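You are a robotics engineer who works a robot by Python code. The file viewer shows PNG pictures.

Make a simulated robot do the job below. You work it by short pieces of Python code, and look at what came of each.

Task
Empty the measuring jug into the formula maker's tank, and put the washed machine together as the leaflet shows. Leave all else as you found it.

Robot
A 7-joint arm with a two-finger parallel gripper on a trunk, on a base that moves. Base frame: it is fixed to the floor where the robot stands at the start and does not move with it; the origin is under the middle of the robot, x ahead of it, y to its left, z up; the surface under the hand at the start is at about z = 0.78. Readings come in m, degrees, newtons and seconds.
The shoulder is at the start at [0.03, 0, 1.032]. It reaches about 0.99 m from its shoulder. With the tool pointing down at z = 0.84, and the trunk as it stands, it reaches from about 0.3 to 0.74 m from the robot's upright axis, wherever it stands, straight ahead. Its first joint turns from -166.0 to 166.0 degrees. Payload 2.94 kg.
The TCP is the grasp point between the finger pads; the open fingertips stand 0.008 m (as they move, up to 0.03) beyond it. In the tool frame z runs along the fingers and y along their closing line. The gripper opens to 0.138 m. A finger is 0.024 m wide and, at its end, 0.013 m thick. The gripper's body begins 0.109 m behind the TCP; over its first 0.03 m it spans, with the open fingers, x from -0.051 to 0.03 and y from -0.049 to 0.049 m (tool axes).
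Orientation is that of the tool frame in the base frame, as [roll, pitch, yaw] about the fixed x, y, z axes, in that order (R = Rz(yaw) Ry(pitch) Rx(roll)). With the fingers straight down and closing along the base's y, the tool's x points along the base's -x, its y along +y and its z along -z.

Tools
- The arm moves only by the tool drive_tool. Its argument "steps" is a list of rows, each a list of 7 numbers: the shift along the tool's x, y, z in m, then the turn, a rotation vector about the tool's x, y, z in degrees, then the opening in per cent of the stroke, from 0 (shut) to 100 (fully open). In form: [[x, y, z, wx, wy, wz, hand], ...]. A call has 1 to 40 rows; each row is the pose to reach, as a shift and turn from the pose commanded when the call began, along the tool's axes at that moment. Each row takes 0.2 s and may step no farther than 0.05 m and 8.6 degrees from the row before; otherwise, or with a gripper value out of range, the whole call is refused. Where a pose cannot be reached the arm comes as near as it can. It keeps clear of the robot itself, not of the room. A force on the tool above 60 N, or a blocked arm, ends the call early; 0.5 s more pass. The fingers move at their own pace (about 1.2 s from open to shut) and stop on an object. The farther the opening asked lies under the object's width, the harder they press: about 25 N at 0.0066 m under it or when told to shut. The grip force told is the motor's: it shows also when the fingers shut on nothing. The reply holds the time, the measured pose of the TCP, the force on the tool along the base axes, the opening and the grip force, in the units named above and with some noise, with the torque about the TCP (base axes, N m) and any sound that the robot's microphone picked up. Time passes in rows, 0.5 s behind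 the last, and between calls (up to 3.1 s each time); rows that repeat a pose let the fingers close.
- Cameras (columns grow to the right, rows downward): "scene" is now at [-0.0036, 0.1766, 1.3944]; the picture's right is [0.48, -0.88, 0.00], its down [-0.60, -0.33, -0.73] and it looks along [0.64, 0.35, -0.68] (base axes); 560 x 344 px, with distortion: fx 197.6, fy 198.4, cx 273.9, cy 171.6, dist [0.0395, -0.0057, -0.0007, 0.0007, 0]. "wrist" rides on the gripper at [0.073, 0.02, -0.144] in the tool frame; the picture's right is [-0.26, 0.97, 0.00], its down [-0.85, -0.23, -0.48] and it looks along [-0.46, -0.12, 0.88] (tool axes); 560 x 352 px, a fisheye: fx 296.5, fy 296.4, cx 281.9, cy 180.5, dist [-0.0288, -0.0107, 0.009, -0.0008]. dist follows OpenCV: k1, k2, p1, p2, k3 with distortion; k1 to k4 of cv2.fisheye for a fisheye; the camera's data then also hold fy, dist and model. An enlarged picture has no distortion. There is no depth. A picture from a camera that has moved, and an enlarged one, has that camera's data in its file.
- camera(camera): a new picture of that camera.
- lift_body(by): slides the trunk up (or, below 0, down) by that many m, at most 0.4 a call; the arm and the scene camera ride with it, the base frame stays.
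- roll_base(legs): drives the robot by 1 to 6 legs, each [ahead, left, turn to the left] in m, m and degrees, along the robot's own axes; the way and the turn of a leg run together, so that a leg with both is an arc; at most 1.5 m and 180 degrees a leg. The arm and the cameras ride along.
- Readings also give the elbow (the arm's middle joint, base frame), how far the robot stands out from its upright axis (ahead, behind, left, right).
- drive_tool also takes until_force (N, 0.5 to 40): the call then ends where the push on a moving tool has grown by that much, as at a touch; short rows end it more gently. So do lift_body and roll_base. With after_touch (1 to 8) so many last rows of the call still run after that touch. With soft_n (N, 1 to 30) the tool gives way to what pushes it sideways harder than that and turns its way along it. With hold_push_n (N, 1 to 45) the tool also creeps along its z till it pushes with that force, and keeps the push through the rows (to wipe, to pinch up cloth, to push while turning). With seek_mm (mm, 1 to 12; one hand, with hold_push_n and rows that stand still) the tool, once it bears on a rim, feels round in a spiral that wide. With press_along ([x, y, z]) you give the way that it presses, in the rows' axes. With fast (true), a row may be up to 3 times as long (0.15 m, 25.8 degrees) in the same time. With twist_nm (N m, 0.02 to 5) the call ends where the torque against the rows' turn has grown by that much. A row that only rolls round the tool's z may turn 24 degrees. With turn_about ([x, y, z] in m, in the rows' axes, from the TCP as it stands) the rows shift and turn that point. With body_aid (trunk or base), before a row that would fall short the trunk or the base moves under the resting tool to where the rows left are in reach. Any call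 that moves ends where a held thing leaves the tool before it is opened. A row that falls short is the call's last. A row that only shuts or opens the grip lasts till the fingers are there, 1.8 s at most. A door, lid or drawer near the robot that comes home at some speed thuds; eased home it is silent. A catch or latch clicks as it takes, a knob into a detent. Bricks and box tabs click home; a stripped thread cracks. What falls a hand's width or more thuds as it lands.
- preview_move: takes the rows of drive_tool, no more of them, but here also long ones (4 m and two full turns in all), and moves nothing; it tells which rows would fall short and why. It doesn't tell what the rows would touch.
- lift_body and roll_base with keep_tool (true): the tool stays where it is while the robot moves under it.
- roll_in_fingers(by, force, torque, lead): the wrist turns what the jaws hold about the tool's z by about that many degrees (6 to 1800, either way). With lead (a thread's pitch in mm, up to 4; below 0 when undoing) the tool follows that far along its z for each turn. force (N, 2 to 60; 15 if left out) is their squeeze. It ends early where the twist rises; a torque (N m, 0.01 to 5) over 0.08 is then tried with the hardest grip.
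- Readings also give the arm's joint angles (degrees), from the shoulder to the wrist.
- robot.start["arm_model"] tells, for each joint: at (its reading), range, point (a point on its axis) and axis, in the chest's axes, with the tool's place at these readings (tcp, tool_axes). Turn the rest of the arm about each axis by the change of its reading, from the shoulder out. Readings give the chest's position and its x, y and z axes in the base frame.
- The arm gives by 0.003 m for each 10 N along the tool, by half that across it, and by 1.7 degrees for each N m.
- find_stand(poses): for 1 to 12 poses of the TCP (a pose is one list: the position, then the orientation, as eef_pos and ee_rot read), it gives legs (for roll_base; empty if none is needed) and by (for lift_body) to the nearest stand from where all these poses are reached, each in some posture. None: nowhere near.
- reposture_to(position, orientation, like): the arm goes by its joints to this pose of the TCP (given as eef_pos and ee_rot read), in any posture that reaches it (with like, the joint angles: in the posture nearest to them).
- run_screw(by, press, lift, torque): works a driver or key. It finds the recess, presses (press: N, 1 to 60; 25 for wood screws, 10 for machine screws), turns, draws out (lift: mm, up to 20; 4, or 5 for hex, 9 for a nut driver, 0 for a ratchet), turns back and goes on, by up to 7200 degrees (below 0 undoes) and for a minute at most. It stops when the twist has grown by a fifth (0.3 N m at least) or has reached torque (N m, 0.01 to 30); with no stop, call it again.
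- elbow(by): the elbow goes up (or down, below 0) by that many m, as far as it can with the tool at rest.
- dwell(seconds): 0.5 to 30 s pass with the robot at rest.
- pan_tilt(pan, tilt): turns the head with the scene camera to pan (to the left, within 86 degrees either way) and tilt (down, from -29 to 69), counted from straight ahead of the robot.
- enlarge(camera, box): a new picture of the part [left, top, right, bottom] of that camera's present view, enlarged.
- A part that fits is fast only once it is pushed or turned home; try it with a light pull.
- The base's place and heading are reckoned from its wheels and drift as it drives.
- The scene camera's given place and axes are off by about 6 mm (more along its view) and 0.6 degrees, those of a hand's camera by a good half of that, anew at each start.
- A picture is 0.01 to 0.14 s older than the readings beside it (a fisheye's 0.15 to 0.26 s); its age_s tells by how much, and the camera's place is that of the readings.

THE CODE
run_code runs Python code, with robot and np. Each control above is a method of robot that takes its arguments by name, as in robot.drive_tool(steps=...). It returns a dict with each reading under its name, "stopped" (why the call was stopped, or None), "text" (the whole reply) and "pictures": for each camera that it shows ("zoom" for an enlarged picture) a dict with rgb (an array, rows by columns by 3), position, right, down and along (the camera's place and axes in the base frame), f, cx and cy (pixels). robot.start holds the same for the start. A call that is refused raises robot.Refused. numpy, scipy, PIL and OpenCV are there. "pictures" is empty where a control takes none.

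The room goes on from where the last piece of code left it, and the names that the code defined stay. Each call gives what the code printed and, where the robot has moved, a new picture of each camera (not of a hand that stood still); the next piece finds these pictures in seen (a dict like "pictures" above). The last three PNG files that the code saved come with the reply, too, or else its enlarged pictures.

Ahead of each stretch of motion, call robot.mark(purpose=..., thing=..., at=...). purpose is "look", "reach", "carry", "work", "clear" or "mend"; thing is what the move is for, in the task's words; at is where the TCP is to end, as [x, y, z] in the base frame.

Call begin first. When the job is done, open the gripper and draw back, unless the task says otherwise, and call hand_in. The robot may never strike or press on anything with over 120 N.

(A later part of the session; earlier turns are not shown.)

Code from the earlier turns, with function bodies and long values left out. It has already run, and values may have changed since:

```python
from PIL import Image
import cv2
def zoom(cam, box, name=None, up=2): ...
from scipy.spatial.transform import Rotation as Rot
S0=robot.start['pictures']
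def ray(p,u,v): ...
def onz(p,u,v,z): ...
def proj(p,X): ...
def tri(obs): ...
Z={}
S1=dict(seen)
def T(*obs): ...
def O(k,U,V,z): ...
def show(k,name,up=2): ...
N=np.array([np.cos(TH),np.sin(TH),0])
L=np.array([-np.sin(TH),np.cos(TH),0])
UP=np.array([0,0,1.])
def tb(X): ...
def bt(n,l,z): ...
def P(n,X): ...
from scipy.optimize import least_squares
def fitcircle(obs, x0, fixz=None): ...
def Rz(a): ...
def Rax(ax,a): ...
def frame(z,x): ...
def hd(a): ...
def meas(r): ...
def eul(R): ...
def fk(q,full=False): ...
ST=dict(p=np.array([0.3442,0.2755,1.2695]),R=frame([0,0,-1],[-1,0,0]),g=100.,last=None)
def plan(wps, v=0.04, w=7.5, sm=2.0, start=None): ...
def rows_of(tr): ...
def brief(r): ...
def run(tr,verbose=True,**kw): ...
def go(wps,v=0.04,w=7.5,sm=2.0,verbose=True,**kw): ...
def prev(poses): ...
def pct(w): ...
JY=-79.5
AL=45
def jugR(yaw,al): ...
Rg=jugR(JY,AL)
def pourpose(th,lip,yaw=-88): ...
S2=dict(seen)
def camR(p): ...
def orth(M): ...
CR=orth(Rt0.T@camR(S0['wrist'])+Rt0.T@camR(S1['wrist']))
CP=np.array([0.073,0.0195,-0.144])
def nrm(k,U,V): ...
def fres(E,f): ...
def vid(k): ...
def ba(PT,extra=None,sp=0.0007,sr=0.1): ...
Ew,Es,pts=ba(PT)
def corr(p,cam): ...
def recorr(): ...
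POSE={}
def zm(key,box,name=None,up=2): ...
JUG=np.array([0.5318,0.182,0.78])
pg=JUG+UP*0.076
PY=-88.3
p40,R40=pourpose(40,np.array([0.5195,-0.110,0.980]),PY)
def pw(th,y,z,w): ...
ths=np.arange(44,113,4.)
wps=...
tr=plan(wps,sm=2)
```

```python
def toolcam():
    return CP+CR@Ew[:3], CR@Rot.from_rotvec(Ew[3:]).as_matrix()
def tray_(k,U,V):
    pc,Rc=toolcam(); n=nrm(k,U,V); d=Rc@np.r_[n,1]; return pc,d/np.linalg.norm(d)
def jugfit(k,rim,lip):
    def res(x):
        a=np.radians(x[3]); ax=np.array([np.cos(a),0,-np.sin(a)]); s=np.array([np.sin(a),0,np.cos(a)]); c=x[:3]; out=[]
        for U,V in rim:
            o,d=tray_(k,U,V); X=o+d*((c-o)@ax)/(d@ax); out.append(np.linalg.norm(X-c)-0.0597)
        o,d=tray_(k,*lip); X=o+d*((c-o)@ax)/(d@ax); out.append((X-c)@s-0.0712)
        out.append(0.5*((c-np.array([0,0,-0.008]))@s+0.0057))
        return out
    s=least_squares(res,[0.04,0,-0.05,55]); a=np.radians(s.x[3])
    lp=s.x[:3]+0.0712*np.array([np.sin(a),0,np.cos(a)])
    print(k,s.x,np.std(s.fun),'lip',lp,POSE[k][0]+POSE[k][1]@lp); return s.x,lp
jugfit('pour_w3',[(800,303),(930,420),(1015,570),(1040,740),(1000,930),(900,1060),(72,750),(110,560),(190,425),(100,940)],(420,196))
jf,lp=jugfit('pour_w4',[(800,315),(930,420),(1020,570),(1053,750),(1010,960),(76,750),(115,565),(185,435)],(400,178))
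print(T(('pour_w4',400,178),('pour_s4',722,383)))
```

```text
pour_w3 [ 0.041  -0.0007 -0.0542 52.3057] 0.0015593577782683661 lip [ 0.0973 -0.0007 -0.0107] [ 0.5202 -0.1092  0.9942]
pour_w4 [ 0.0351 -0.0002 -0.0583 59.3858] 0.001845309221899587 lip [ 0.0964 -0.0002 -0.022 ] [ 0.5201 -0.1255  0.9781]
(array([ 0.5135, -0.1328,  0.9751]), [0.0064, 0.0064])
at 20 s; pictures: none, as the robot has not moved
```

```python
lip_t=np.array([0.0964,0,-0.022])
ths=np.arange(75,121,5.)
wps=[pw(t,np.interp(t,[71.5,80,100,120],[-0.125,-0.120,-0.122,-0.130]),np.interp(t,[71.5,80,95,120],[0.978,0.964,0.956,0.954]),1.25 if t<=110 else 2.5) for t in ths]
tr=plan(wps,sm=1.5); print(len(tr))
pr=prev([(k['p'],k['R']) for k in wps])
if 'every row' in pr['text']:
    robot.mark(purpose="work", thing="measuring jug", at=wps[-1]['p'].tolist())
    r=run(tr)
    r=robot.dwell(seconds=1.5); print(r['text'])
    zm('pour_w5',[120,0,440,240],'a.png')
    zm('pour_s5',[350,190,480,290],'b.png')
```

```text
37
every row is in reach
clock: 28.0
eef_pos: [0.517, -0.0841, 1.0416]
ee_rot: [179.3, 74.9, -89.0]
contact_force: [0.0, -0.6, -1.4]
wrist_torque: [0.0, 0.04, 0.03]
opening: 0.1115
finger_force: 24.3
joint angles: [65.2, 82.2, 58.8, 71.8, 4.6, 85.0, -115.9]
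elbow: [0.209, -0.3139, 1.2575]
joints allow a turn about the tool's z of: [320.0, -90.0]
trunk travel left (down, up): [-0.447, 0.007]
robot x, y, heading: [-0.0015, 0.0024, 0.1]
stands out: [0.598, 0.283, 0.288, 0.403]
chest position: [-0.0003, 0.0008, 1.2274]
chest axes: [[1.0, 0.0, -0.0001], [0.0, 1.0, 0.0], [0.0001, 0.0, 1.0]]
head pan, tilt: [28.6, 43.1]
err [-0.0011 -0.0003  0.0002] [-0.1043  0.1794 -0.024 ]
clock: 29.8
eef_pos: [0.5171, -0.084, 1.0411]
ee_rot: [179.3, 74.9, -89.0]
contact_force: [-0.2, 0.8, -1.5]
mean force: [-0.21, -0.23, -1.87]
wrist_torque: [0.02, 0.0, 0.0]
opening: 0.1115
finger_force: 25.4
joint angles: [65.1, 82.2, 58.8, 71.8, 4.6, 85.0, -115.9]
elbow: [0.2075, -0.3135, 1.2589]
trunk travel left (down, up): [-0.447, 0.007]
robot x, y, heading: [-0.0015, 0.0024, 0.1]
stands out: [0.599, 0.283, 0.288, 0.403]
chest position: [-0.0003, 0.0008, 1.2274]
chest axes: [[1.0, 0.0, -0.0001], [0.0, 1.0, 0.0], [0.0001, 0.0, 1.0]]
head pan, tilt: [28.6, 43.1]
at 30 s; pictures: scene, wrist, a.png, b.png
```

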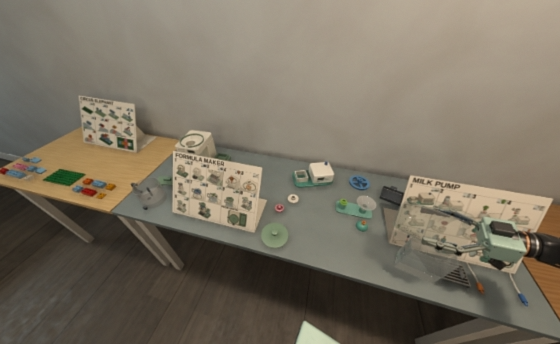

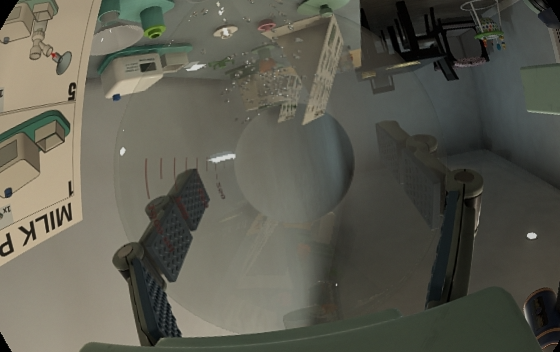

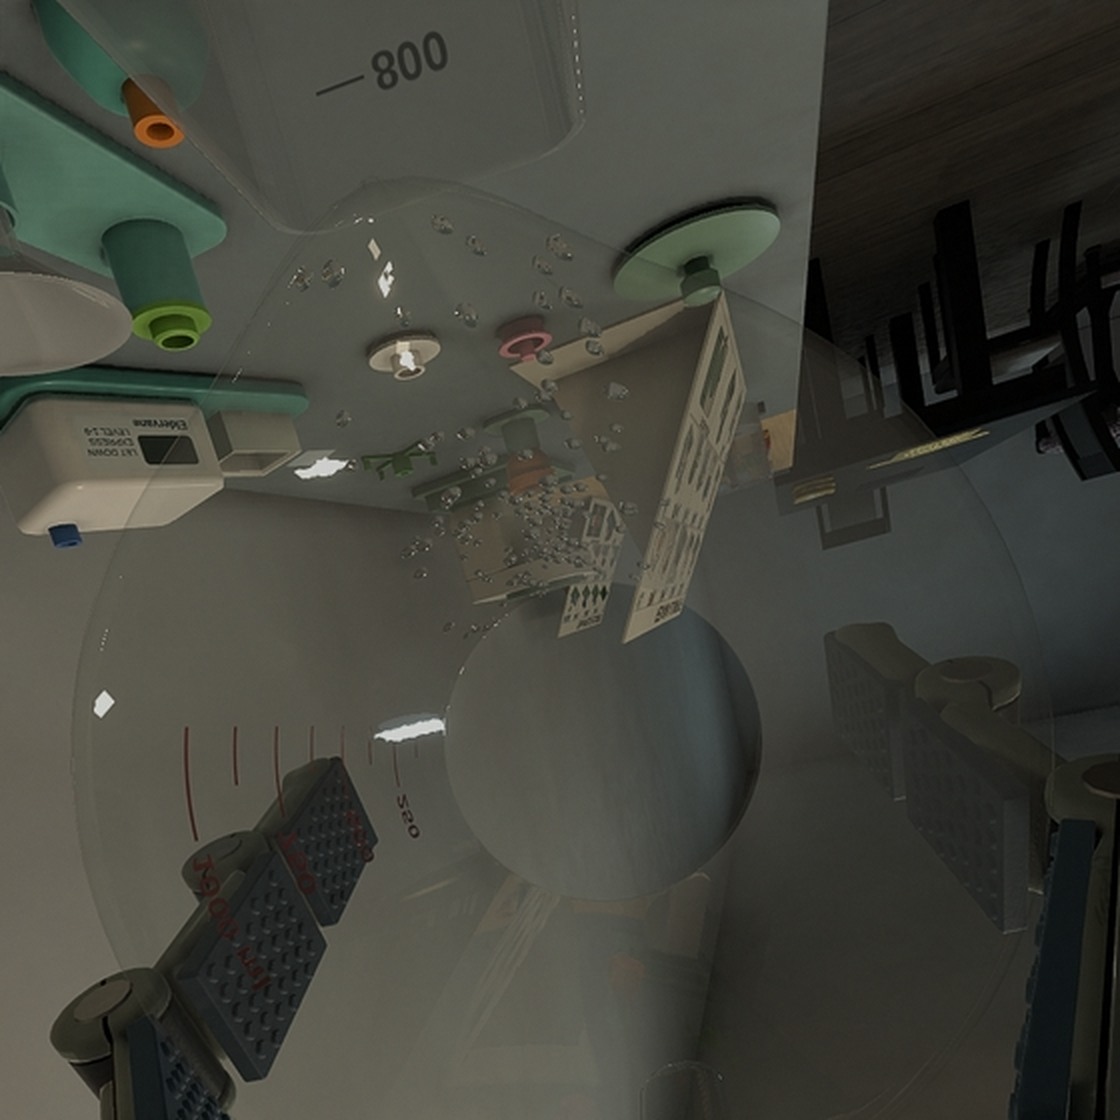

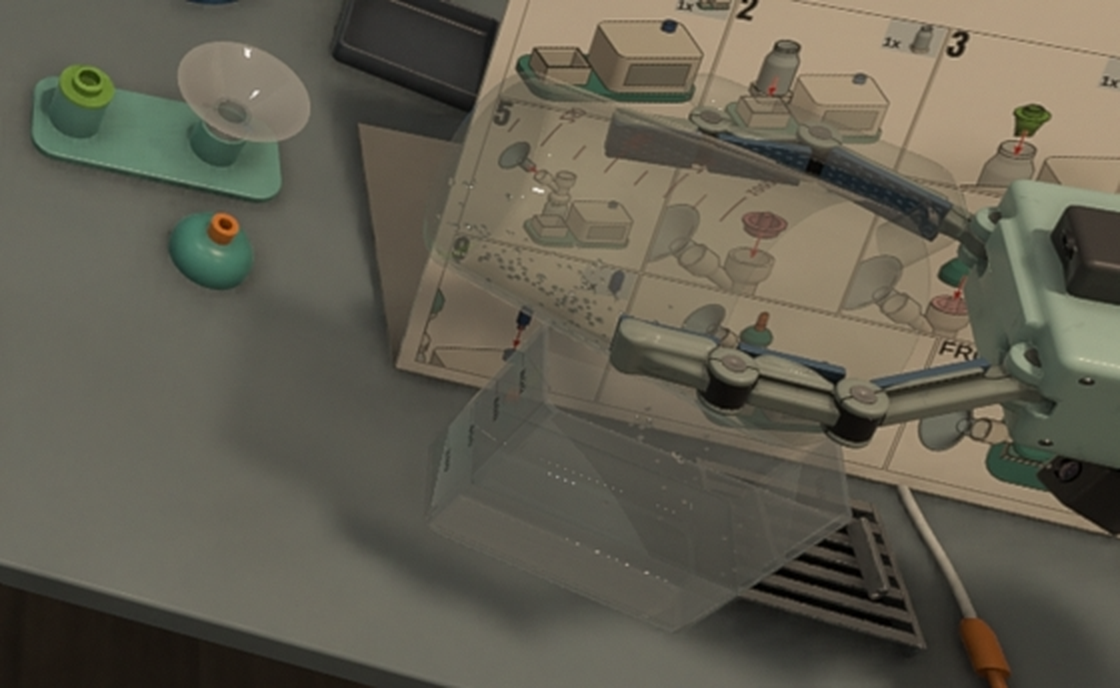

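```python
def res(x):
    a=np.radians(x[3]); ax=np.array([np.cos(a),0,-np.sin(a)]); s=np.array([np.sin(a),0,np.cos(a)]); c=x[:3]; out=[]
    for U,V in [(800,315),(930,420),(1020,570),(1053,750),(1010,960),(72,750),(112,565),(185,435)]:
        o,d=tray_('pour_w5',U,V); X=o+d*((c-o)@ax)/(d@ax); out.append(np.linalg.norm(X-c)-0.0597)
    o,d=tray_('pour_w5',400,178); X=o+d*((c-o)@ax)/(d@ax); out.append((X-c)@s-0.0712)
    b=c-ax*0.138
    for U,V in [(444,735),(762,740),(600,583),(605,900)]:
        o,d=tray_('pour_w5',U,V); X=o+d*((b-o)@ax)/(d@ax); out.append(np.linalg.norm(X-b)-x[4])
    return out
s=least_squares(res,[0.035,0,-0.058,60,0.046]); print(s.x,np.std(s.fun))
a=s.x[3]; ax=np.array([np.cos(np.radians(a)),0,-np.sin(np.radians(a))]); bot=s.x[:3]-ax*0.142; bot[1]=0
Rb=jugR(JY,a); pb=JUG-Rb@bot; print(a,bot,pb)
if 55<a<67 and 0.845<pb[2]<0.865:
    robot.mark(purpose="carry", thing="measuring jug", at=pb.tolist())
    r=go([pw(90,-0.12,0.975,6),dict(p=[0.522,0.05,0.99],R=jugR(-85,95),w=6),dict(p=pb+UP*0.06,R=Rb,w=6,v=0.03),dict(p=pb+UP*0.008,v=0.015)],verbose=False)
    print(brief(r))
    r=go([dict(p=pb-UP*0.006,v=0.003)],sm=0,until_force=3)
```

```text
[ 0.0314 -0.0001 -0.0584 66.3912  0.0475] 0.0004021311891527221
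66.39124472964586 [-0.0255  0.      0.0717] [0.5308 0.1873 0.8559]
{'stopped': None, 'clock': 34.9, 'eef_pos': [0.5303, 0.1875, 0.8641], 'ee_rot': [179.9, -23.6, -79.5], 'contact_force': [0.2, -0.3, -1.9], 'wrist_torque': [-0.01, -0.03, 0.01], 'opening': 0.1115, 'finger_force': 24.9, 'joint angles': [-19.8, 61.9, 17.5, 83.5, -47.7, 55.8, -36.4], 'elbow': [0.3385, 0.1234, 1.3683], 'chest position': [-0.0003, 0.0009, 1.2277], 'robot x, y, heading': [-0.0015, 0.0024, 0.1]}
clock: 36.5
eef_pos: [0.5303, 0.1856, 0.8573]
ee_rot: [179.9, -23.6, -79.5]
contact_force: [-0.2, 0.6, -1.9]
wrist_torque: [-0.02, 0.01, 0.02]
opening: 0.1115
finger_force: 24.6
joint angles: [-19.9, 62.6, 17.2, 83.3, -47.9, 55.3, -36.2]
elbow: [0.3396, 0.1234, 1.3619]
joints allow a turn about the tool's z of: [270.0, -140.0]
trunk travel left (down, up): [-0.447, 0.006]
robot x, y, heading: [-0.0015, 0.0024, 0.1]
stands out: [0.606, 0.283, 0.35, 0.283]
chest position: [-0.0003, 0.0008, 1.2276]
chest axes: [[1.0, 0.0, -0.0001], [0.0, 1.0, 0.0], [0.0001, 0.0, 1.0]]
head pan, tilt: [28.6, 43.1]
stopped in row 4: the force on the tool changed by as much as was asked; the commanded pose now lies on the row's line, as far along as the tool got
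err [0. 0. 0.] [-0.0081  0.0917 -0.04  ]
at 37 s; pictures: scene, wrist
```

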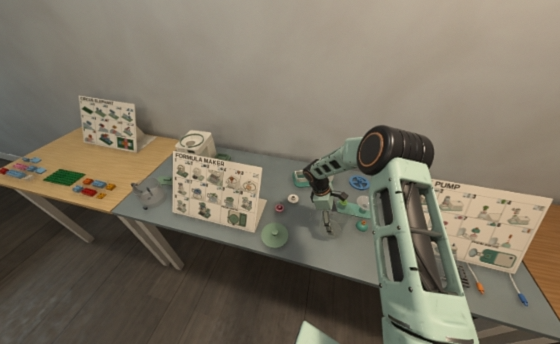

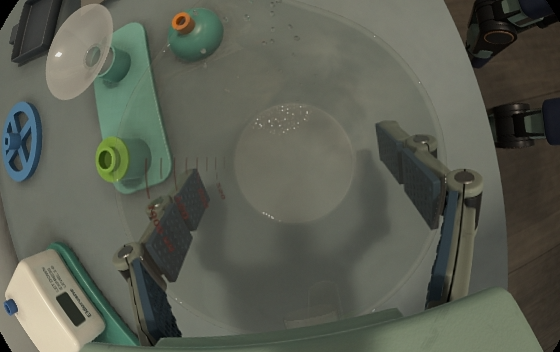

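```python
def run(tr,verbose=True,**kw):
    r=None
    for i in range(0,len(tr),40):
        part=tr[i:i+40]; p0=ST['p'].copy(); R0=ST['R'].copy()
        r=robot.drive_tool(steps=rows_of(part),**kw)
        pm,Rm=meas(r);ST['last']=r
        if any(k in kw for k in ('hold_push_n','soft_n')):
            ST.update(p=pm,R=(Rm if np.degrees(Rot.from_matrix(Rm.T@part[-1][1]).magnitude())>0.7 else part[-1][1]),g=part[-1][2]);break
        if r['stopped']:
            best=None;pts=[(p0,R0,ST['g'])]+list(part)
            for A,B in zip(pts[:-1],pts[1:]):
                d=B[0]-A[0];t=np.clip((pm-A[0])@d/max(d@d,1e-12),0,1);X=A[0]+t*d;e=np.linalg.norm(X-pm)
                if best is None or e<best[0]: best=(e,X,A[1]@Rot.from_rotvec(t*Rot.from_matrix(A[1].T@B[1]).as_rotvec()).as_matrix(),B[2])
            ST.update(p=best[1],R=best[2],g=best[3]);break
        ST.update(p=part[-1][0],R=part[-1][1],g=part[-1][2])
    if verbose: rep(r)
    return r
def rep(r):
    skip=('chest axes','head pan','joints allow','elbow:','at ')
    print(' | '.join(l for l in r['text'].split('\n') if not l.startswith(skip)))
    pm,Rm=meas(r); print('   cmd',ST['p'],'err',pm-ST['p'],Rot.from_matrix(Rm@ST['R'].T).as_rotvec(degrees=True).round(2))
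ST['p']=np.array([pb[0],pb[1],0.8573])
TL=T(('leaf_s0',244,87),('leaf_s1',380,158))[0];TR=T(('leaf_s0',842,173),('leaf_s1',911,255))[0];BL=T(('leaf_s0',249,513),('leaf_s1',377,521))[0];BR=T(('leaf_s0',791,635),('leaf_s1',863,644))[0]
print([tb(x) for x in (TL,TR,BL,BR)],np.linalg.norm(TL-TR),np.linalg.norm(BL-BR),np.linalg.norm(TL-BL),np.linalg.norm(TR-BR))
def rect(k,u0,u1,v0,v1,name,ppm=8000):
    W=0.416;H=0.3
    us=np.arange(u0,u1,1/ppm)/W;vs=np.arange(v0,v1,1/ppm)/H
    U,V=np.meshgrid(us,vs)
    X=(1-U[...,None])*(1-V[...,None])*TL+U[...,None]*(1-V[...,None])*TR+(1-U[...,None])*V[...,None]*BL+U[...,None]*V[...,None]*BR
    uv=proj(Z[k],X.reshape(-1,3)).reshape(U.shape+(2,)).astype(np.float32)
    im=cv2.remap(Z[k]['rgb'],uv[...,0],uv[...,1],cv2.INTER_CUBIC); im=np.clip(im*1.4,0,255).astype(np.uint8); Image.fromarray(im).save(name)
zm('above_s6',[216,200,258,234]); rect('above_s6',0.27,0.41,0.20,0.30,'a.png')
zm('st3_s6',[184,156,226,186]); rect('st3_s6',0.085,0.25,0.03,0.125,'b.png')
zm('fin_s6',[186,196,226,226]); rect('fin_s6',0.12,0.24,0.20,0.30,'c.png',10000)
P('hole',T(('mach_s0',452,395),('mach_s1',407,292)))
P('sock BR top',T(('mach_s1',877,427),('mach_w1',553,719),('fun_w4',360,573)))
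P('sock BL top',T(('mach_s1',750,411),('mach_w1',701,656),('fun_w4',428,600)))
P('leaf foot',T(('leaf_s0',876,444),('leaf_s1',938,450),('fun_w4',638,48)))
P('display',T(('mach_s1',412,397),('fun_w4',860,827)))
for n,(U,V,z) in dict(stir=(288,335,0.782),funstand=(665,262,0.786),baseBR=(316,490,0.781)).items():
    X=O('fun_w4',U,V,z); print(n,X,tb(X))
print('chest corner',tri([(corr(S0['wrist'],'w'),10,43),(corr(S0['scene'],'s'),303,320)]))
print('wheels',O('pour_w3',940,325,0.08),O('pour_w3',960,535,0.08),onz(corr(S0['wrist'],'w'),135,50,0.06),onz(corr(S0['wrist'],'w'),217,17,0.06))
```

```text
[array([0.5978, 0.7945, 1.0439]), array([0.6022, 0.378 , 1.0405]), array([0.4484, 0.796 , 0.7834]), array([0.4489, 0.3773, 0.7824])] 0.4165545059306588 0.41868140035456014 0.30024836475685024 0.3001209167689741
hole [0.5643 1.0182 0.9466] tb [0.7864 0.8584 0.9466] [0.0002, 0.0002]
sock BR top [0.7079 0.8981 0.8162] tb [0.898  0.708  0.8162] [0.002, 0.0027, 0.0026]
sock BL top [0.6905 0.9646 0.8143] tb [0.8966 0.7767 0.8143] [0.0016, 0.0024, 0.0016]
leaf foot [0.5331 0.5148 0.7818] tb [0.6386 0.3761 0.7818] [0.0005, 0.0007, 0.0011]
display [0.523  0.9804 0.9286] tb [0.7375 0.8312 0.9286] [0.0012, 0.0012]
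stir [0.6845 0.6934 0.782 ] [0.8275 0.5144 0.782 ]
funstand [0.5442 0.6801 0.786 ] [0.6879 0.5343 0.786 ]
baseBR [0.7189 0.8842 0.781 ] [0.9055 0.692  0.781 ]
chest corner (array([0.1273, 0.1315, 1.0363]), [0.07, 0.07])
wheels [ 0.0755 -0.1178  0.08  ] [0.0622 0.1242 0.08  ] [ 0.1148 -0.2991  0.06  ] [0.1195 0.074  0.06  ]
at 37 s; pictures: a.png, b.png, c.png
```

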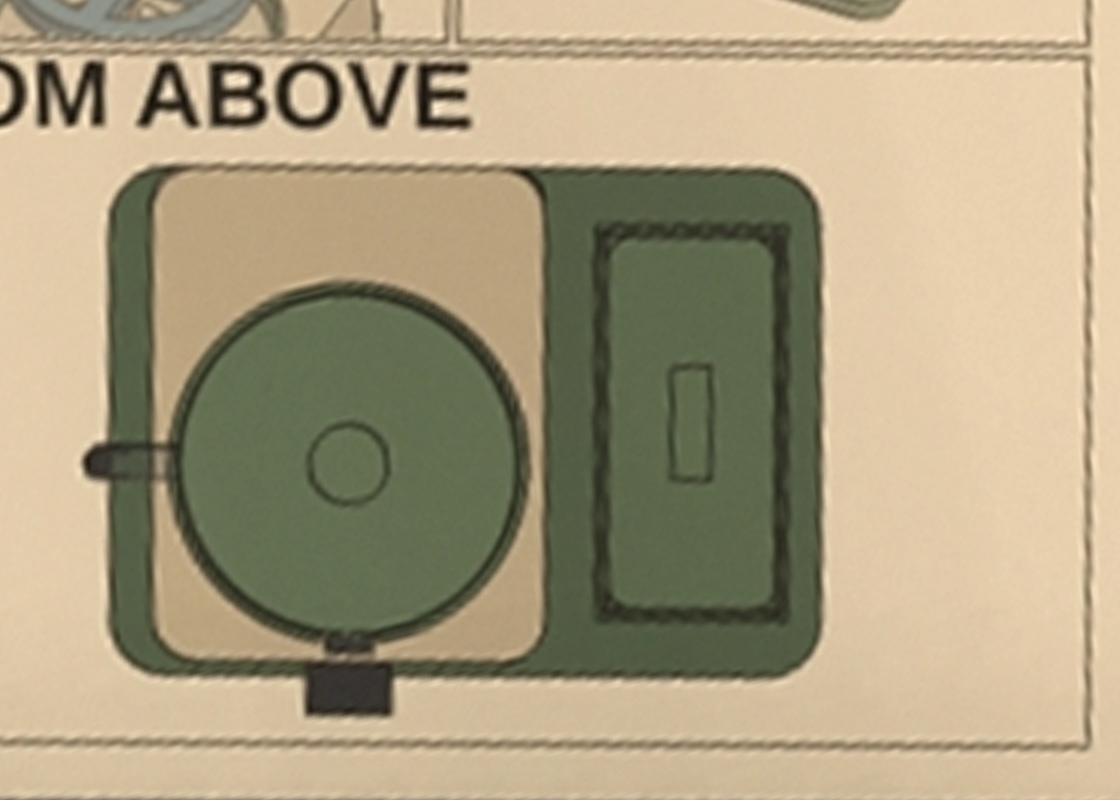

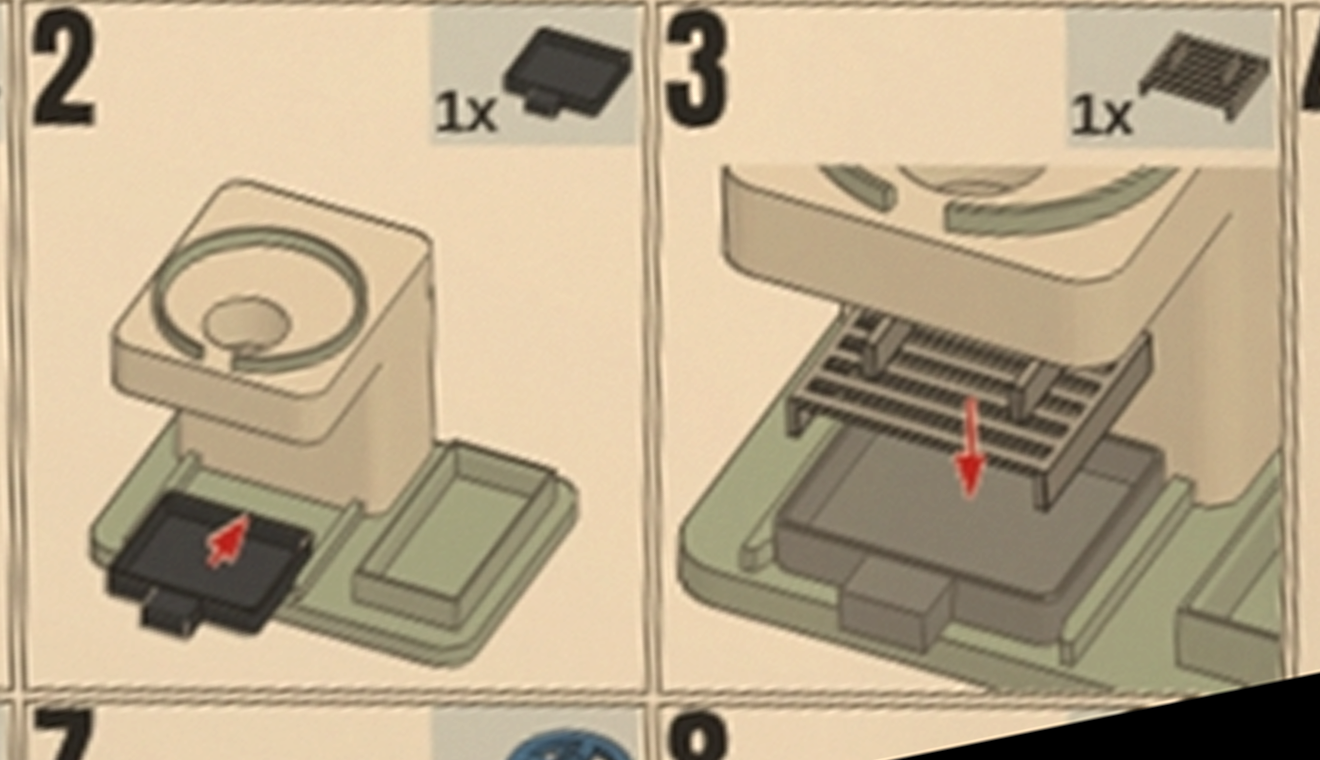

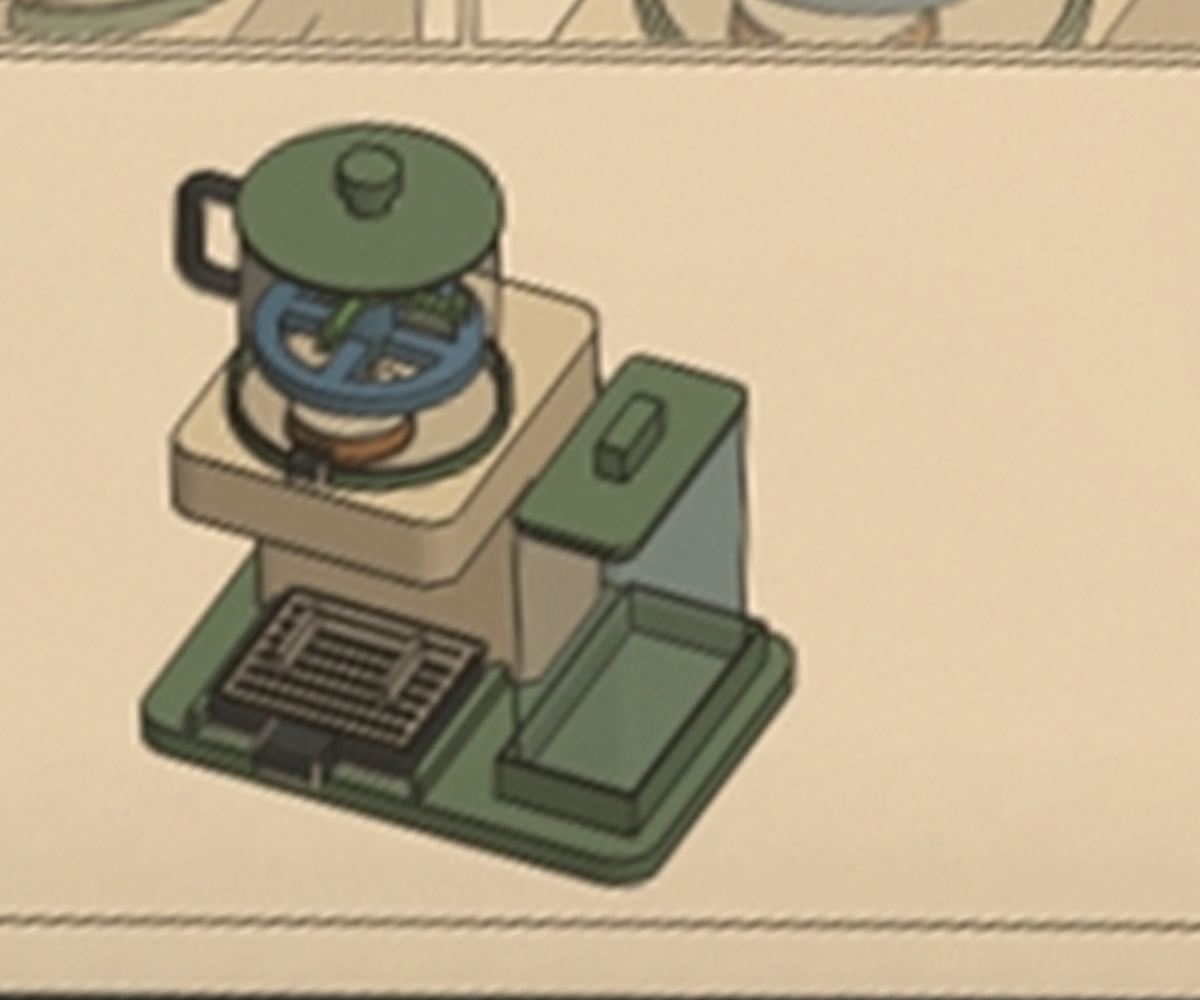

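```python
robot.mark(purpose="clear", thing="measuring jug", at=[0.56,0.17,1.10])
tr=[(ST['p'],ST['R'],100.)]+plan([dict(p=ST['p']-Rb[:,2]*0.10,v=0.025),dict(p=[0.56,0.17,1.10],R=frame(-UP,hd(-50)))],start=(ST['p'],ST['R'],100.))
r=run(tr)
robot.mark(purpose="look", thing="table edge", at=[0.56,0.17,1.10])
r=robot.pan_tilt(pan=0,tilt=62); rep(r)
```

```text
clock: 40.1 | eef_pos: [0.5603, 0.1691, 1.1007] | ee_rot: [-179.8, 0.2, -50.1] | contact_force: [0.3, 0.1, 0.2] | wrist_torque: [-0.03, 0.02, -0.01] | opening: 0.1379 | finger_force: 0.0 | joint angles: [8.8, 40.4, 40.9, 83.4, -27.3, 66.2, -93.6] | trunk travel left (down, up): [-0.447, 0.006] | robot x, y, heading: [-0.0015, 0.0024, 0.1] | stands out: [0.636, 0.283, 0.288, 0.283] | chest position: [-0.0003, 0.0009, 1.2277]
   cmd [0.56 0.17 1.1 ] err [ 0.0003 -0.0009  0.0007] [ 0.28 -0.02 -0.1 ]
clock: 41.4 | eef_pos: [0.5602, 0.169, 1.1005] | ee_rot: [-179.8, 0.1, -50.2] | contact_force: [0.2, -0.8, -0.2] | wrist_torque: [0.01, 0.0, 0.03] | opening: 0.1379 | finger_force: 0.0 | joint angles: [8.7, 40.4, 40.8, 83.5, -27.4, 66.2, -93.4] | trunk travel left (down, up): [-0.447, 0.006] | robot x, y, heading: [-0.0015, 0.0024, 0.1] | stands out: [0.636, 0.283, 0.283, 0.283] | chest position: [-0.0004, 0.0008, 1.2277]
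   cmd [0.56 0.17 1.1 ] err [ 0.0002 -0.001   0.0005] [ 0.21 -0.09 -0.2 ]
at 41 s; pictures: scene, wrist
```

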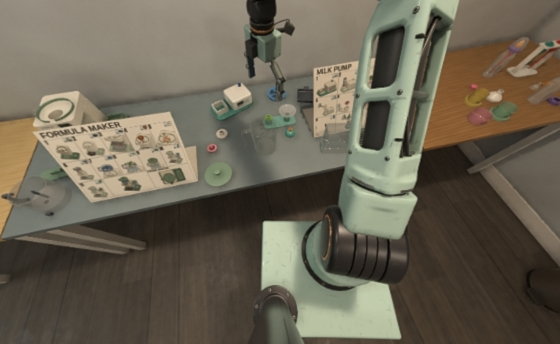

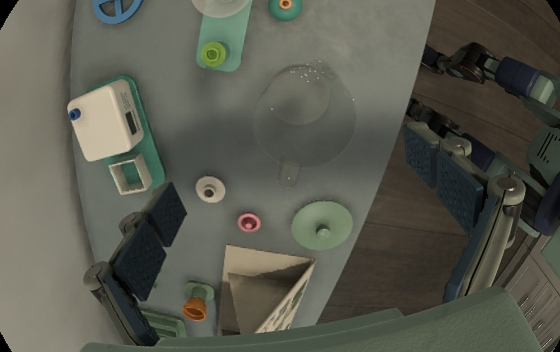

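```python
s7=corr(seen['scene'],'s'); w7=corr(seen['wrist'],'w')
print(s7['position'])
for z in (0.95,1.0,1.05,1.088):
    print(z,onz(s7,337,256,z),onz(s7,263,221,z),onz(s7,400,336,z),onz(corr(S1['wrist'],'w'),10,43,z))
zm('body_w7',[410,20,560,270],'a.png')
zm('fun_w7',[130,240,260,345],'b.png')
zm('cap_w7',[180,165,365,270],'c.png')
```

```text
[-0.0199  0.1364  1.5679]
0.95 [ 0.0347 -0.0427  0.95  ] [0.1327 0.1721 0.95  ] [-0.1377 -0.1651  0.95  ] [ 0.032  -0.2548  0.95  ]
1.0 [ 0.0303 -0.0282  1.    ] [0.1203 0.1692 1.    ] [-0.1281 -0.1407  1.    ] [ 0.0581 -0.1957  1.    ]
1.05 [ 0.0258 -0.0137  1.05  ] [0.108  0.1663 1.05  ] [-0.1186 -0.1163  1.05  ] [ 0.0843 -0.1366  1.05  ]
1.088 [ 0.0225 -0.0027  1.088 ] [0.0986 0.1641 1.088 ] [-0.1114 -0.0978  1.088 ] [ 0.1042 -0.0917  1.088 ]
at 41 s; pictures: a.png, b.png, c.png
```

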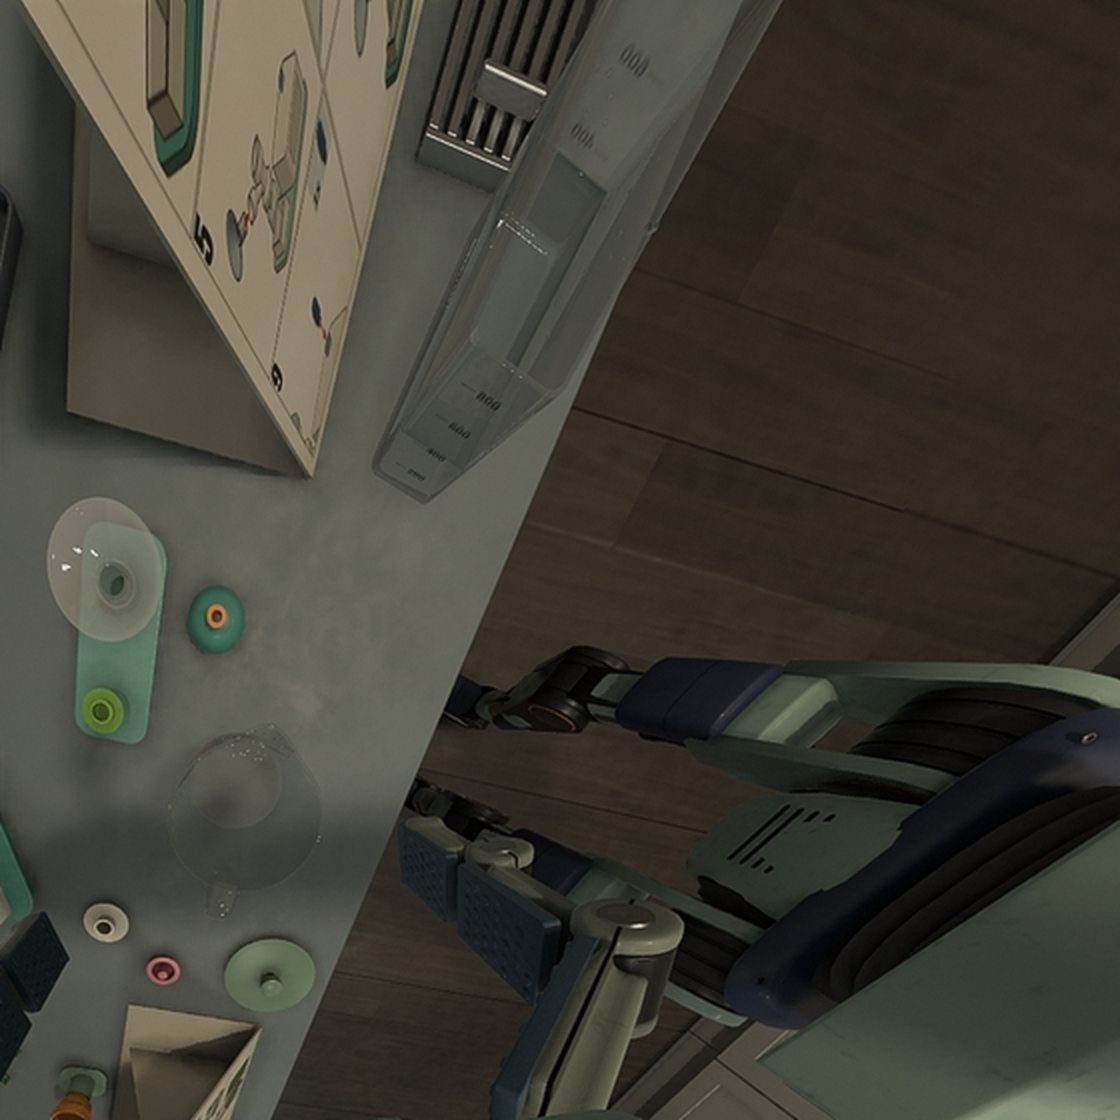

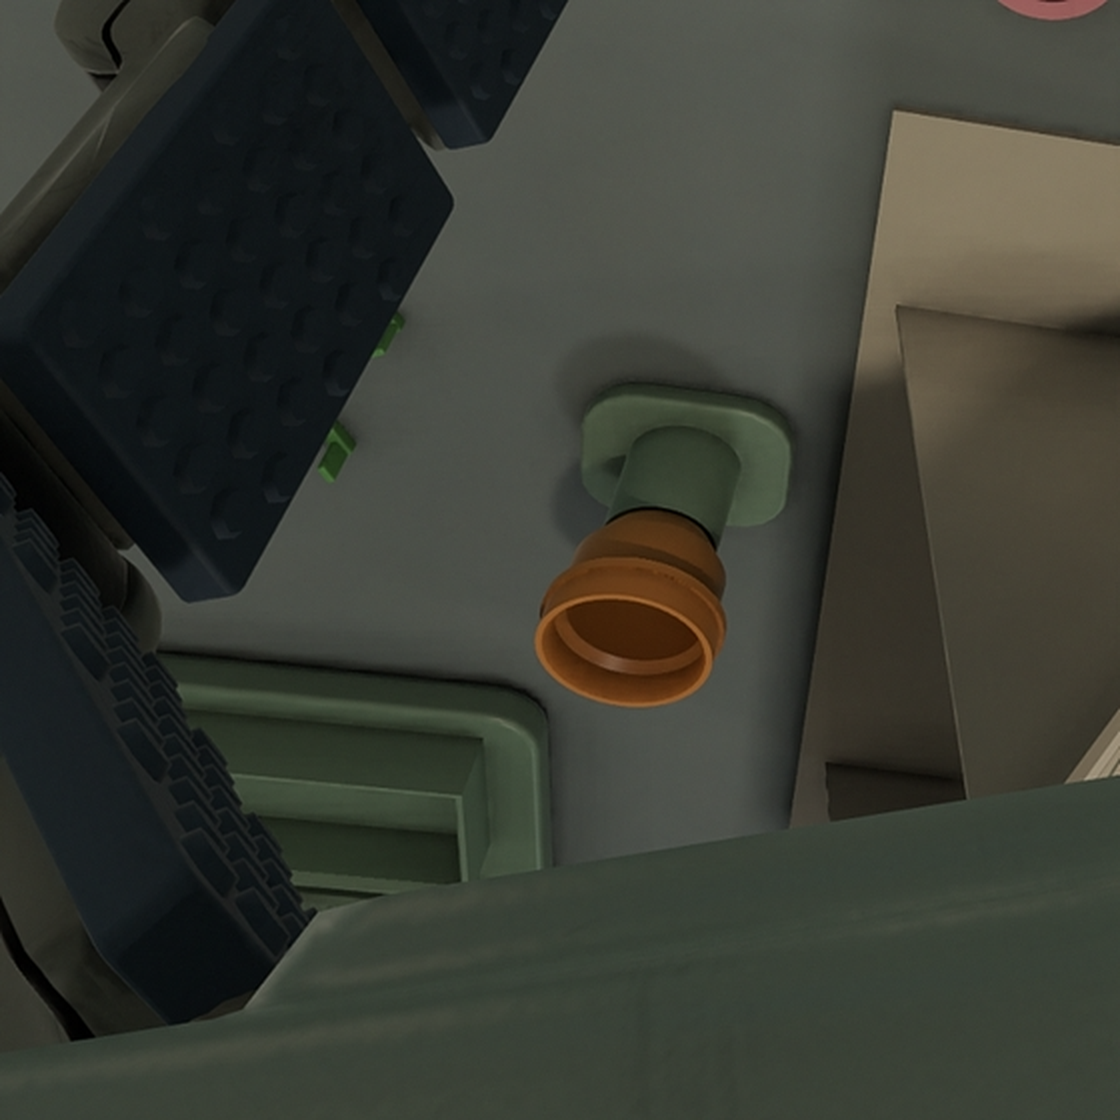

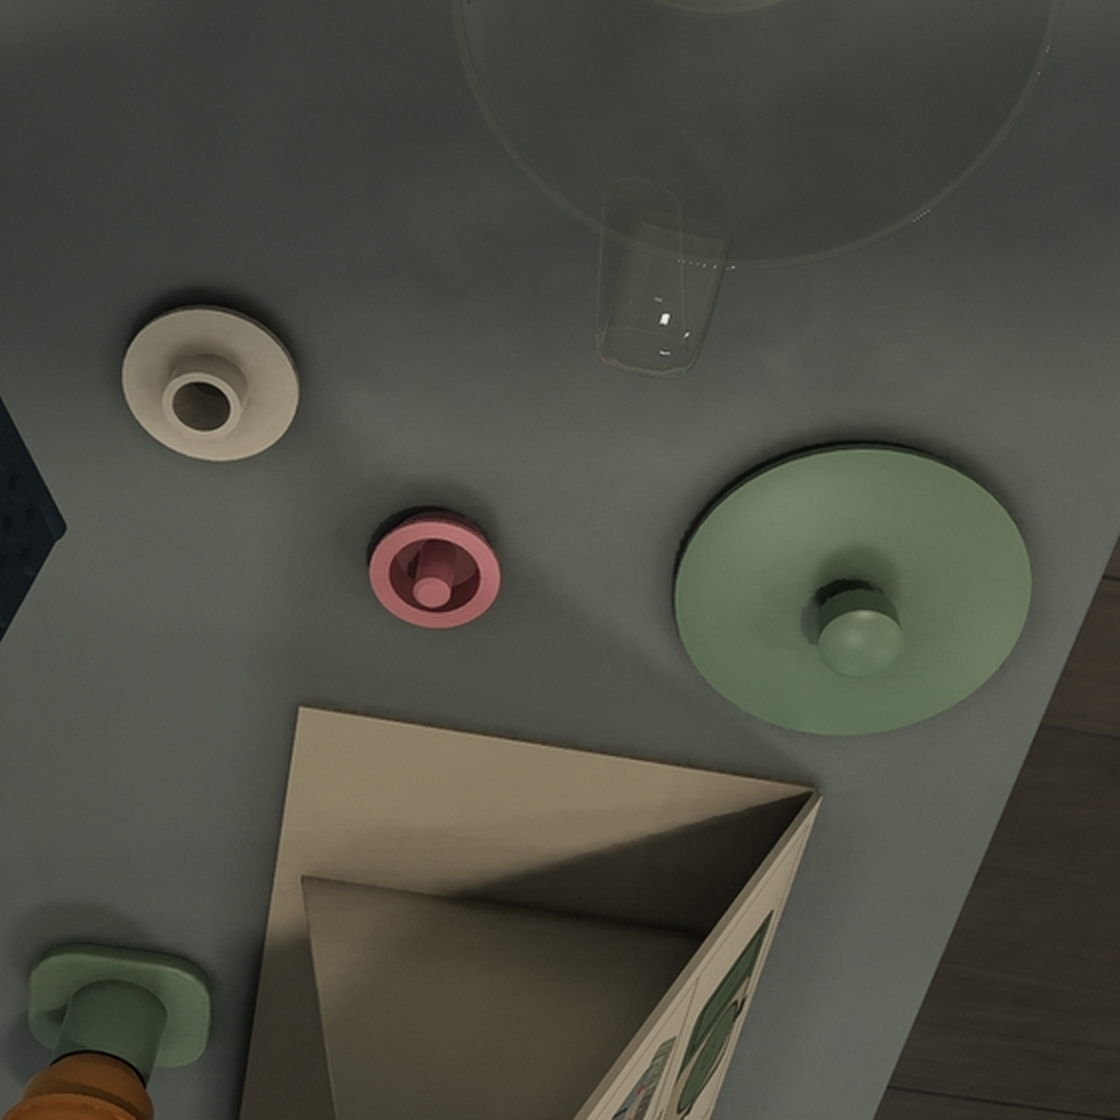

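```python
import itertools
def boxedges(c,R,h):
    V=[np.array(c)+R@(np.array(s)*h) for s in itertools.product((-1,1),repeat=3)]
    return [np.array([V[i],V[j]]) for i in range(8) for j in range(i+1,8) if bin(i^j).count('1')==1]
def circ(c,r,R=np.eye(3),n=60):
    t=np.linspace(0,2*np.pi,n+1); return np.array(c)+(np.stack([np.cos(t),np.sin(t),0*t],1)*r)@R.T
def overlay(k,lines,name,up=2,gain=1.3,col=(255,0,0)):
    p=Z[k] if isinstance(k,str) else k
    im=cv2.resize(p['rgb'],None,fx=up,fy=up,interpolation=cv2.INTER_CUBIC); im=np.clip(im*gain,0,255).astype(np.uint8)
    for ln in lines:
        ln=np.array(ln)
        if len(ln)==2: ln=np.linspace(ln[0],ln[1],8)
        uv=proj(p,ln)*up
        cv2.polylines(im,[np.clip(uv*16,-1e6,1e6).astype(np.int32)],False,col,1,cv2.LINE_AA,4)
    Image.fromarray(im).save(name)
pc,Rc=toolcam()
def handlines(p,R):
    ls=boxedges(pc-Rc[:,2]*0.013,Rc,np.array([0.016,0.016,0.012]))+boxedges([0,0,-0.14],np.eye(3),np.array([0.03,0.05,0.03]))+[circ([0,0,-0.20],0.04),circ([0,0,-0.272],0.045)]
    return [p+l@R.T for l in ls]
overlay('pour_s3',handlines(*POSE['pour_s3']),'a.png')
zm('hand_s7',[215,0,325,105]); overlay('hand_s7',handlines(*POSE['hand_s7']),'b.png')
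views=[corr(S2['wrist'],'w'),w7,corr(S1['wrist'],'w'),corr(S0['scene'],'s'),corr(S1['scene'],'s'),s7]
def wallimg(p,n):
    Lg,Zg=np.meshgrid(np.arange(0.9,-0.4,-0.003),np.arange(1.1,0.75,-0.003))
    X=n*N+Lg[...,None]*L+Zg[...,None]*UP
    uv=proj(p,X.reshape(-1,3)).reshape(Lg.shape+(2,)).astype(np.float32)
    g=cv2.remap(p['rgb'].mean(2).astype(np.float32),uv[...,0],uv[...,1],cv2.INTER_LINEAR)
    return np.clip(128+25*(cv2.GaussianBlur(g,None,1.5)-cv2.GaussianBlur(g,(0,1),10)),0,255).astype(np.uint8)
im=np.vstack([wallimg(p,1.01) for p in views]); Image.fromarray(im).resize((im.shape[1]*2,im.shape[0]*2)).save('c.png')
for uv in [(72,60),(70,150),(78,210)]: print(tb(onz(w7,*uv,0.78)))
for uv in [(435,5),(405,120),(345,275)]: print(tb(onz(w7,*uv,0.78)))
```

```text
[0.986 0.034 0.78 ]
[1.0008 0.2222 0.78  ]
[1.0061 0.3763 0.78  ]
[ 0.3728 -0.1636  0.78  ]
[0.3711 0.049  0.78  ]
[0.3663 0.4178 0.78  ]
at 41 s; pictures: a.png, b.png, c.png
```

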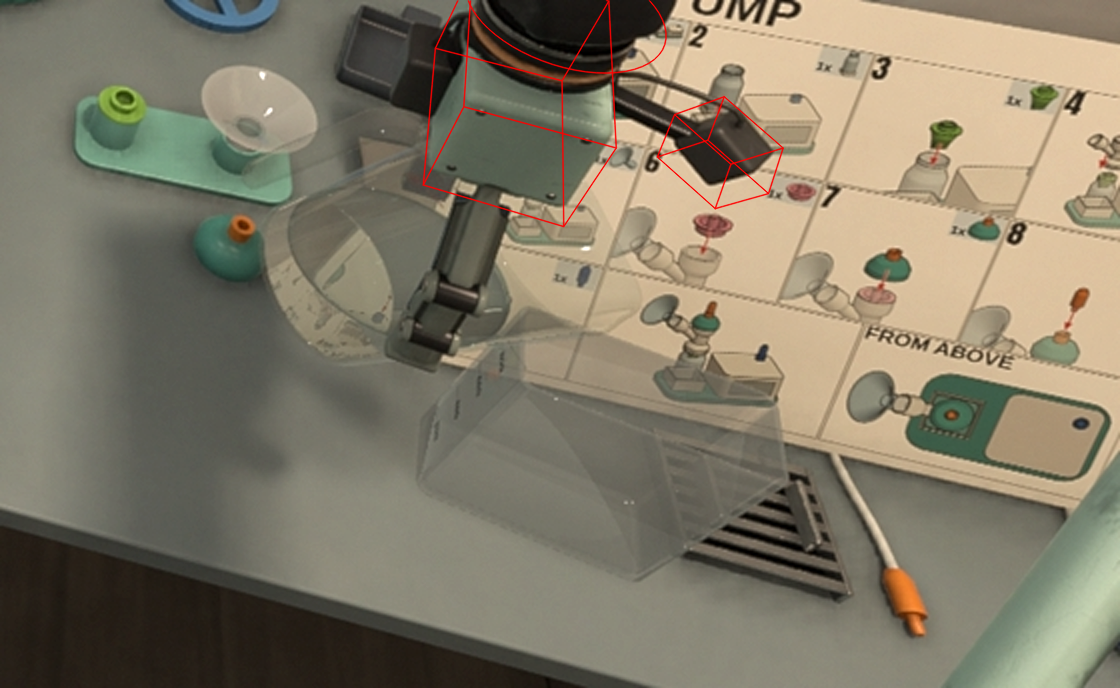

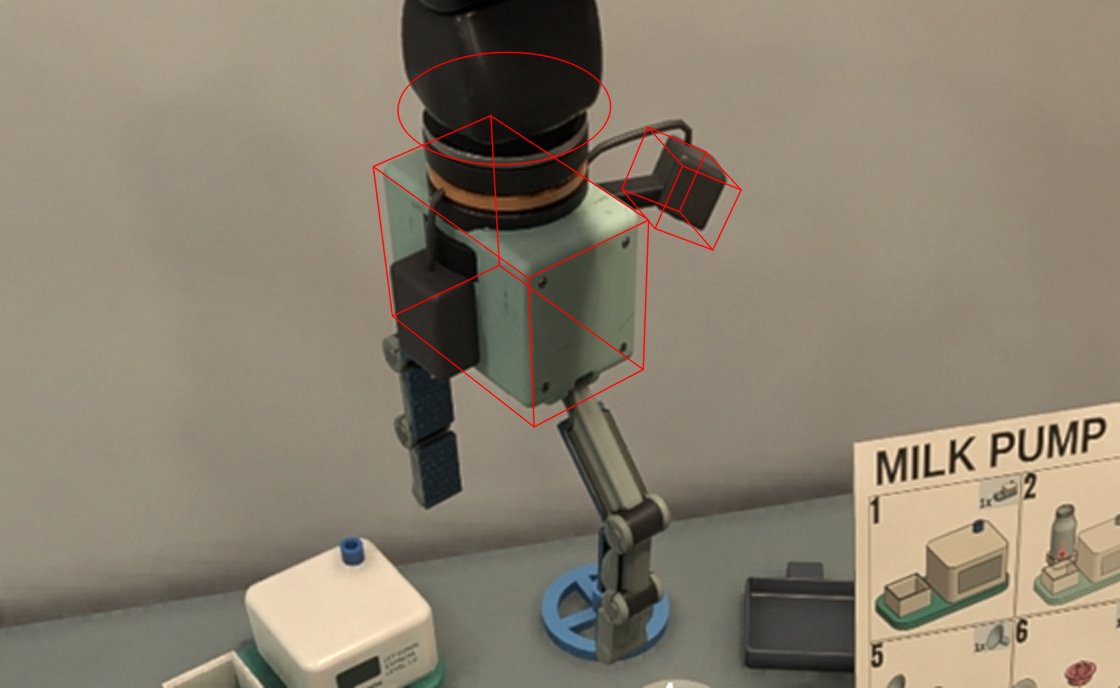

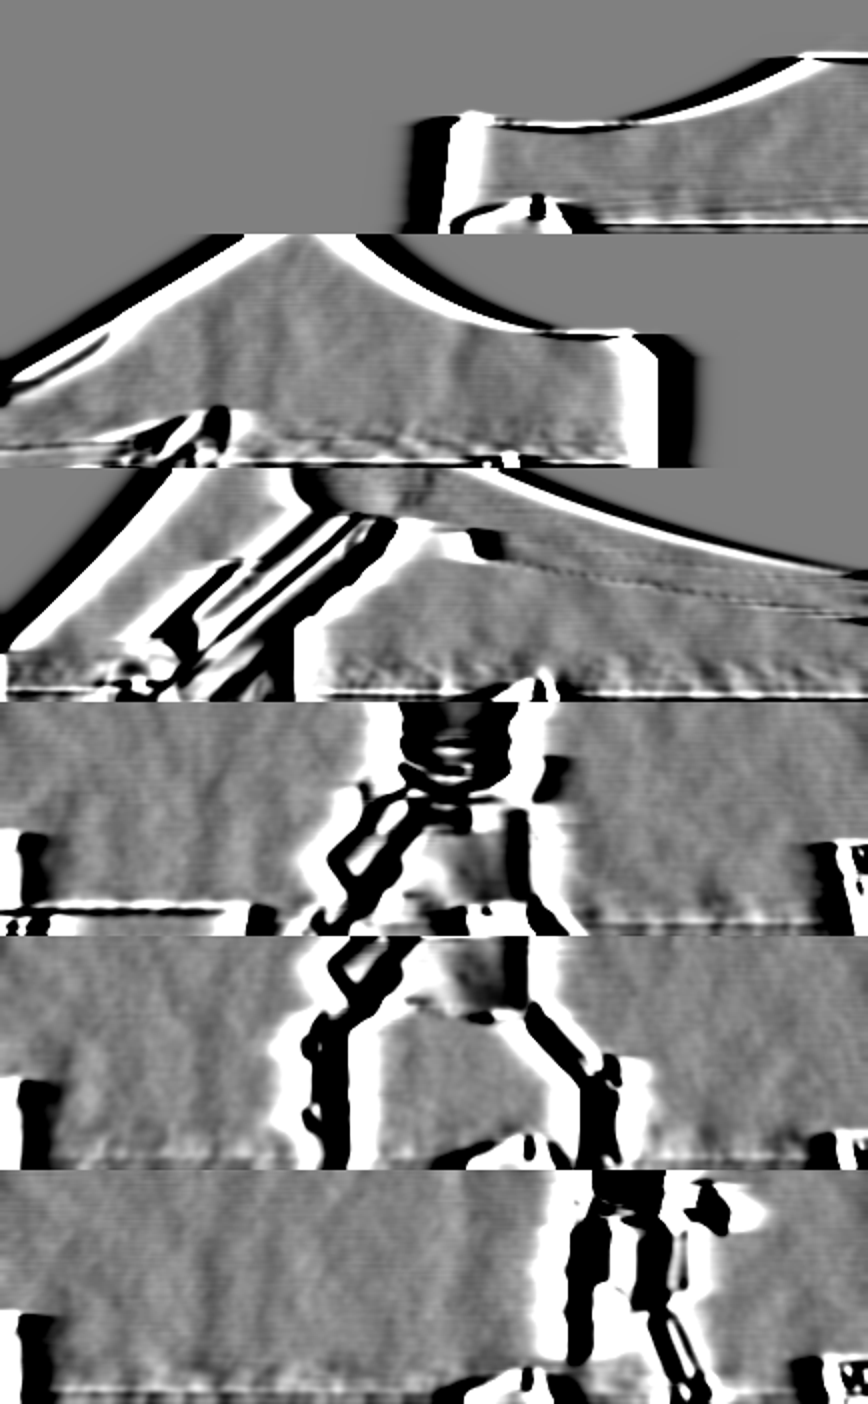

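```python
def chest(r):
    A=np.array(r['chest axes']); return np.array(r['chest position'],float), np.degrees(np.arctan2(A[0][1],A[0][0]))
def ride(r0,r1):
    c0,h0=chest(r0);c1,h1=chest(r1);D=Rz(h1-h0)
    ST.update(p=c1+D@(ST['p']-c0),R=D@ST['R'],last=r1)
def legs_to(targets):
    c,h=chest(ST['last']); c=c[:2]; legs=[]
    for X,H in targets:
        th=np.radians(H-h); d=Rz(-h-(H-h)/2)[:2,:2]@(np.array(X[:2])-c)/np.sinc(th/2/np.pi)
        legs.append([float(d[0]),float(d[1]),float(H-h)]); c=np.array(X[:2]);h=H
    return legs
def base_to(targets,**kw):
    r0=ST['last']; legs=legs_to(targets); print('legs',np.round(legs,3))
    r=robot.roll_base(legs=legs,**kw); ride(r0,r); rep(r); c,h=chest(r); print('   stand',tb(c),h); return r
def head(pan,tilt):
    r=robot.pan_tilt(pan=pan,tilt=tilt); return r
ST['last']=r
hdir=hd(-3.5); lean=5
Rtr=frame(-UP*np.cos(np.radians(lean))-hdir*np.sin(np.radians(lean)),-hdir)
print(robot.find_stand(poses=[[0.921,-0.041,0.816]+eul(Rtr).tolist()])['text'])
robot.mark(purpose="reach", thing="drip tray", at=[0.921,-0.041,0.816])
r=base_to([(bt(0.20,-0.2,0),13.5)])
```

```text
legs: [[0.3, -0.225, 0.0], [0.0, 0.0, 15.0]]
by: -0.1
legs [[ 0.223 -0.176 13.5  ]]
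clock: 43.7 | eef_pos: [0.7428, 0.1423, 1.0998] | ee_rot: [-179.8, 0.1, -37.2] | contact_force: [-0.2, 1.5, -0.6] | wrist_torque: [0.01, -0.03, 0.0] | opening: 0.1379 | finger_force: 0.0 | joint angles: [8.7, 40.4, 40.8, 83.5, -27.3, 66.2, -93.5] | trunk travel left (down, up): [-0.447, 0.006] | robot x, y, heading: [0.2327, -0.1511, 12.9] | stands out: [0.636, 0.283, 0.283, 0.283] | chest position: [0.235, -0.1499, 1.2264]
   cmd [0.7424 0.142  1.0987] err [0.0004 0.0003 0.0011] [ 0.22 -0.04 -0.31]
   stand [ 0.1935 -0.2006  1.2264] 13.109284643184548
at 44 s; pictures: scene, wrist
```

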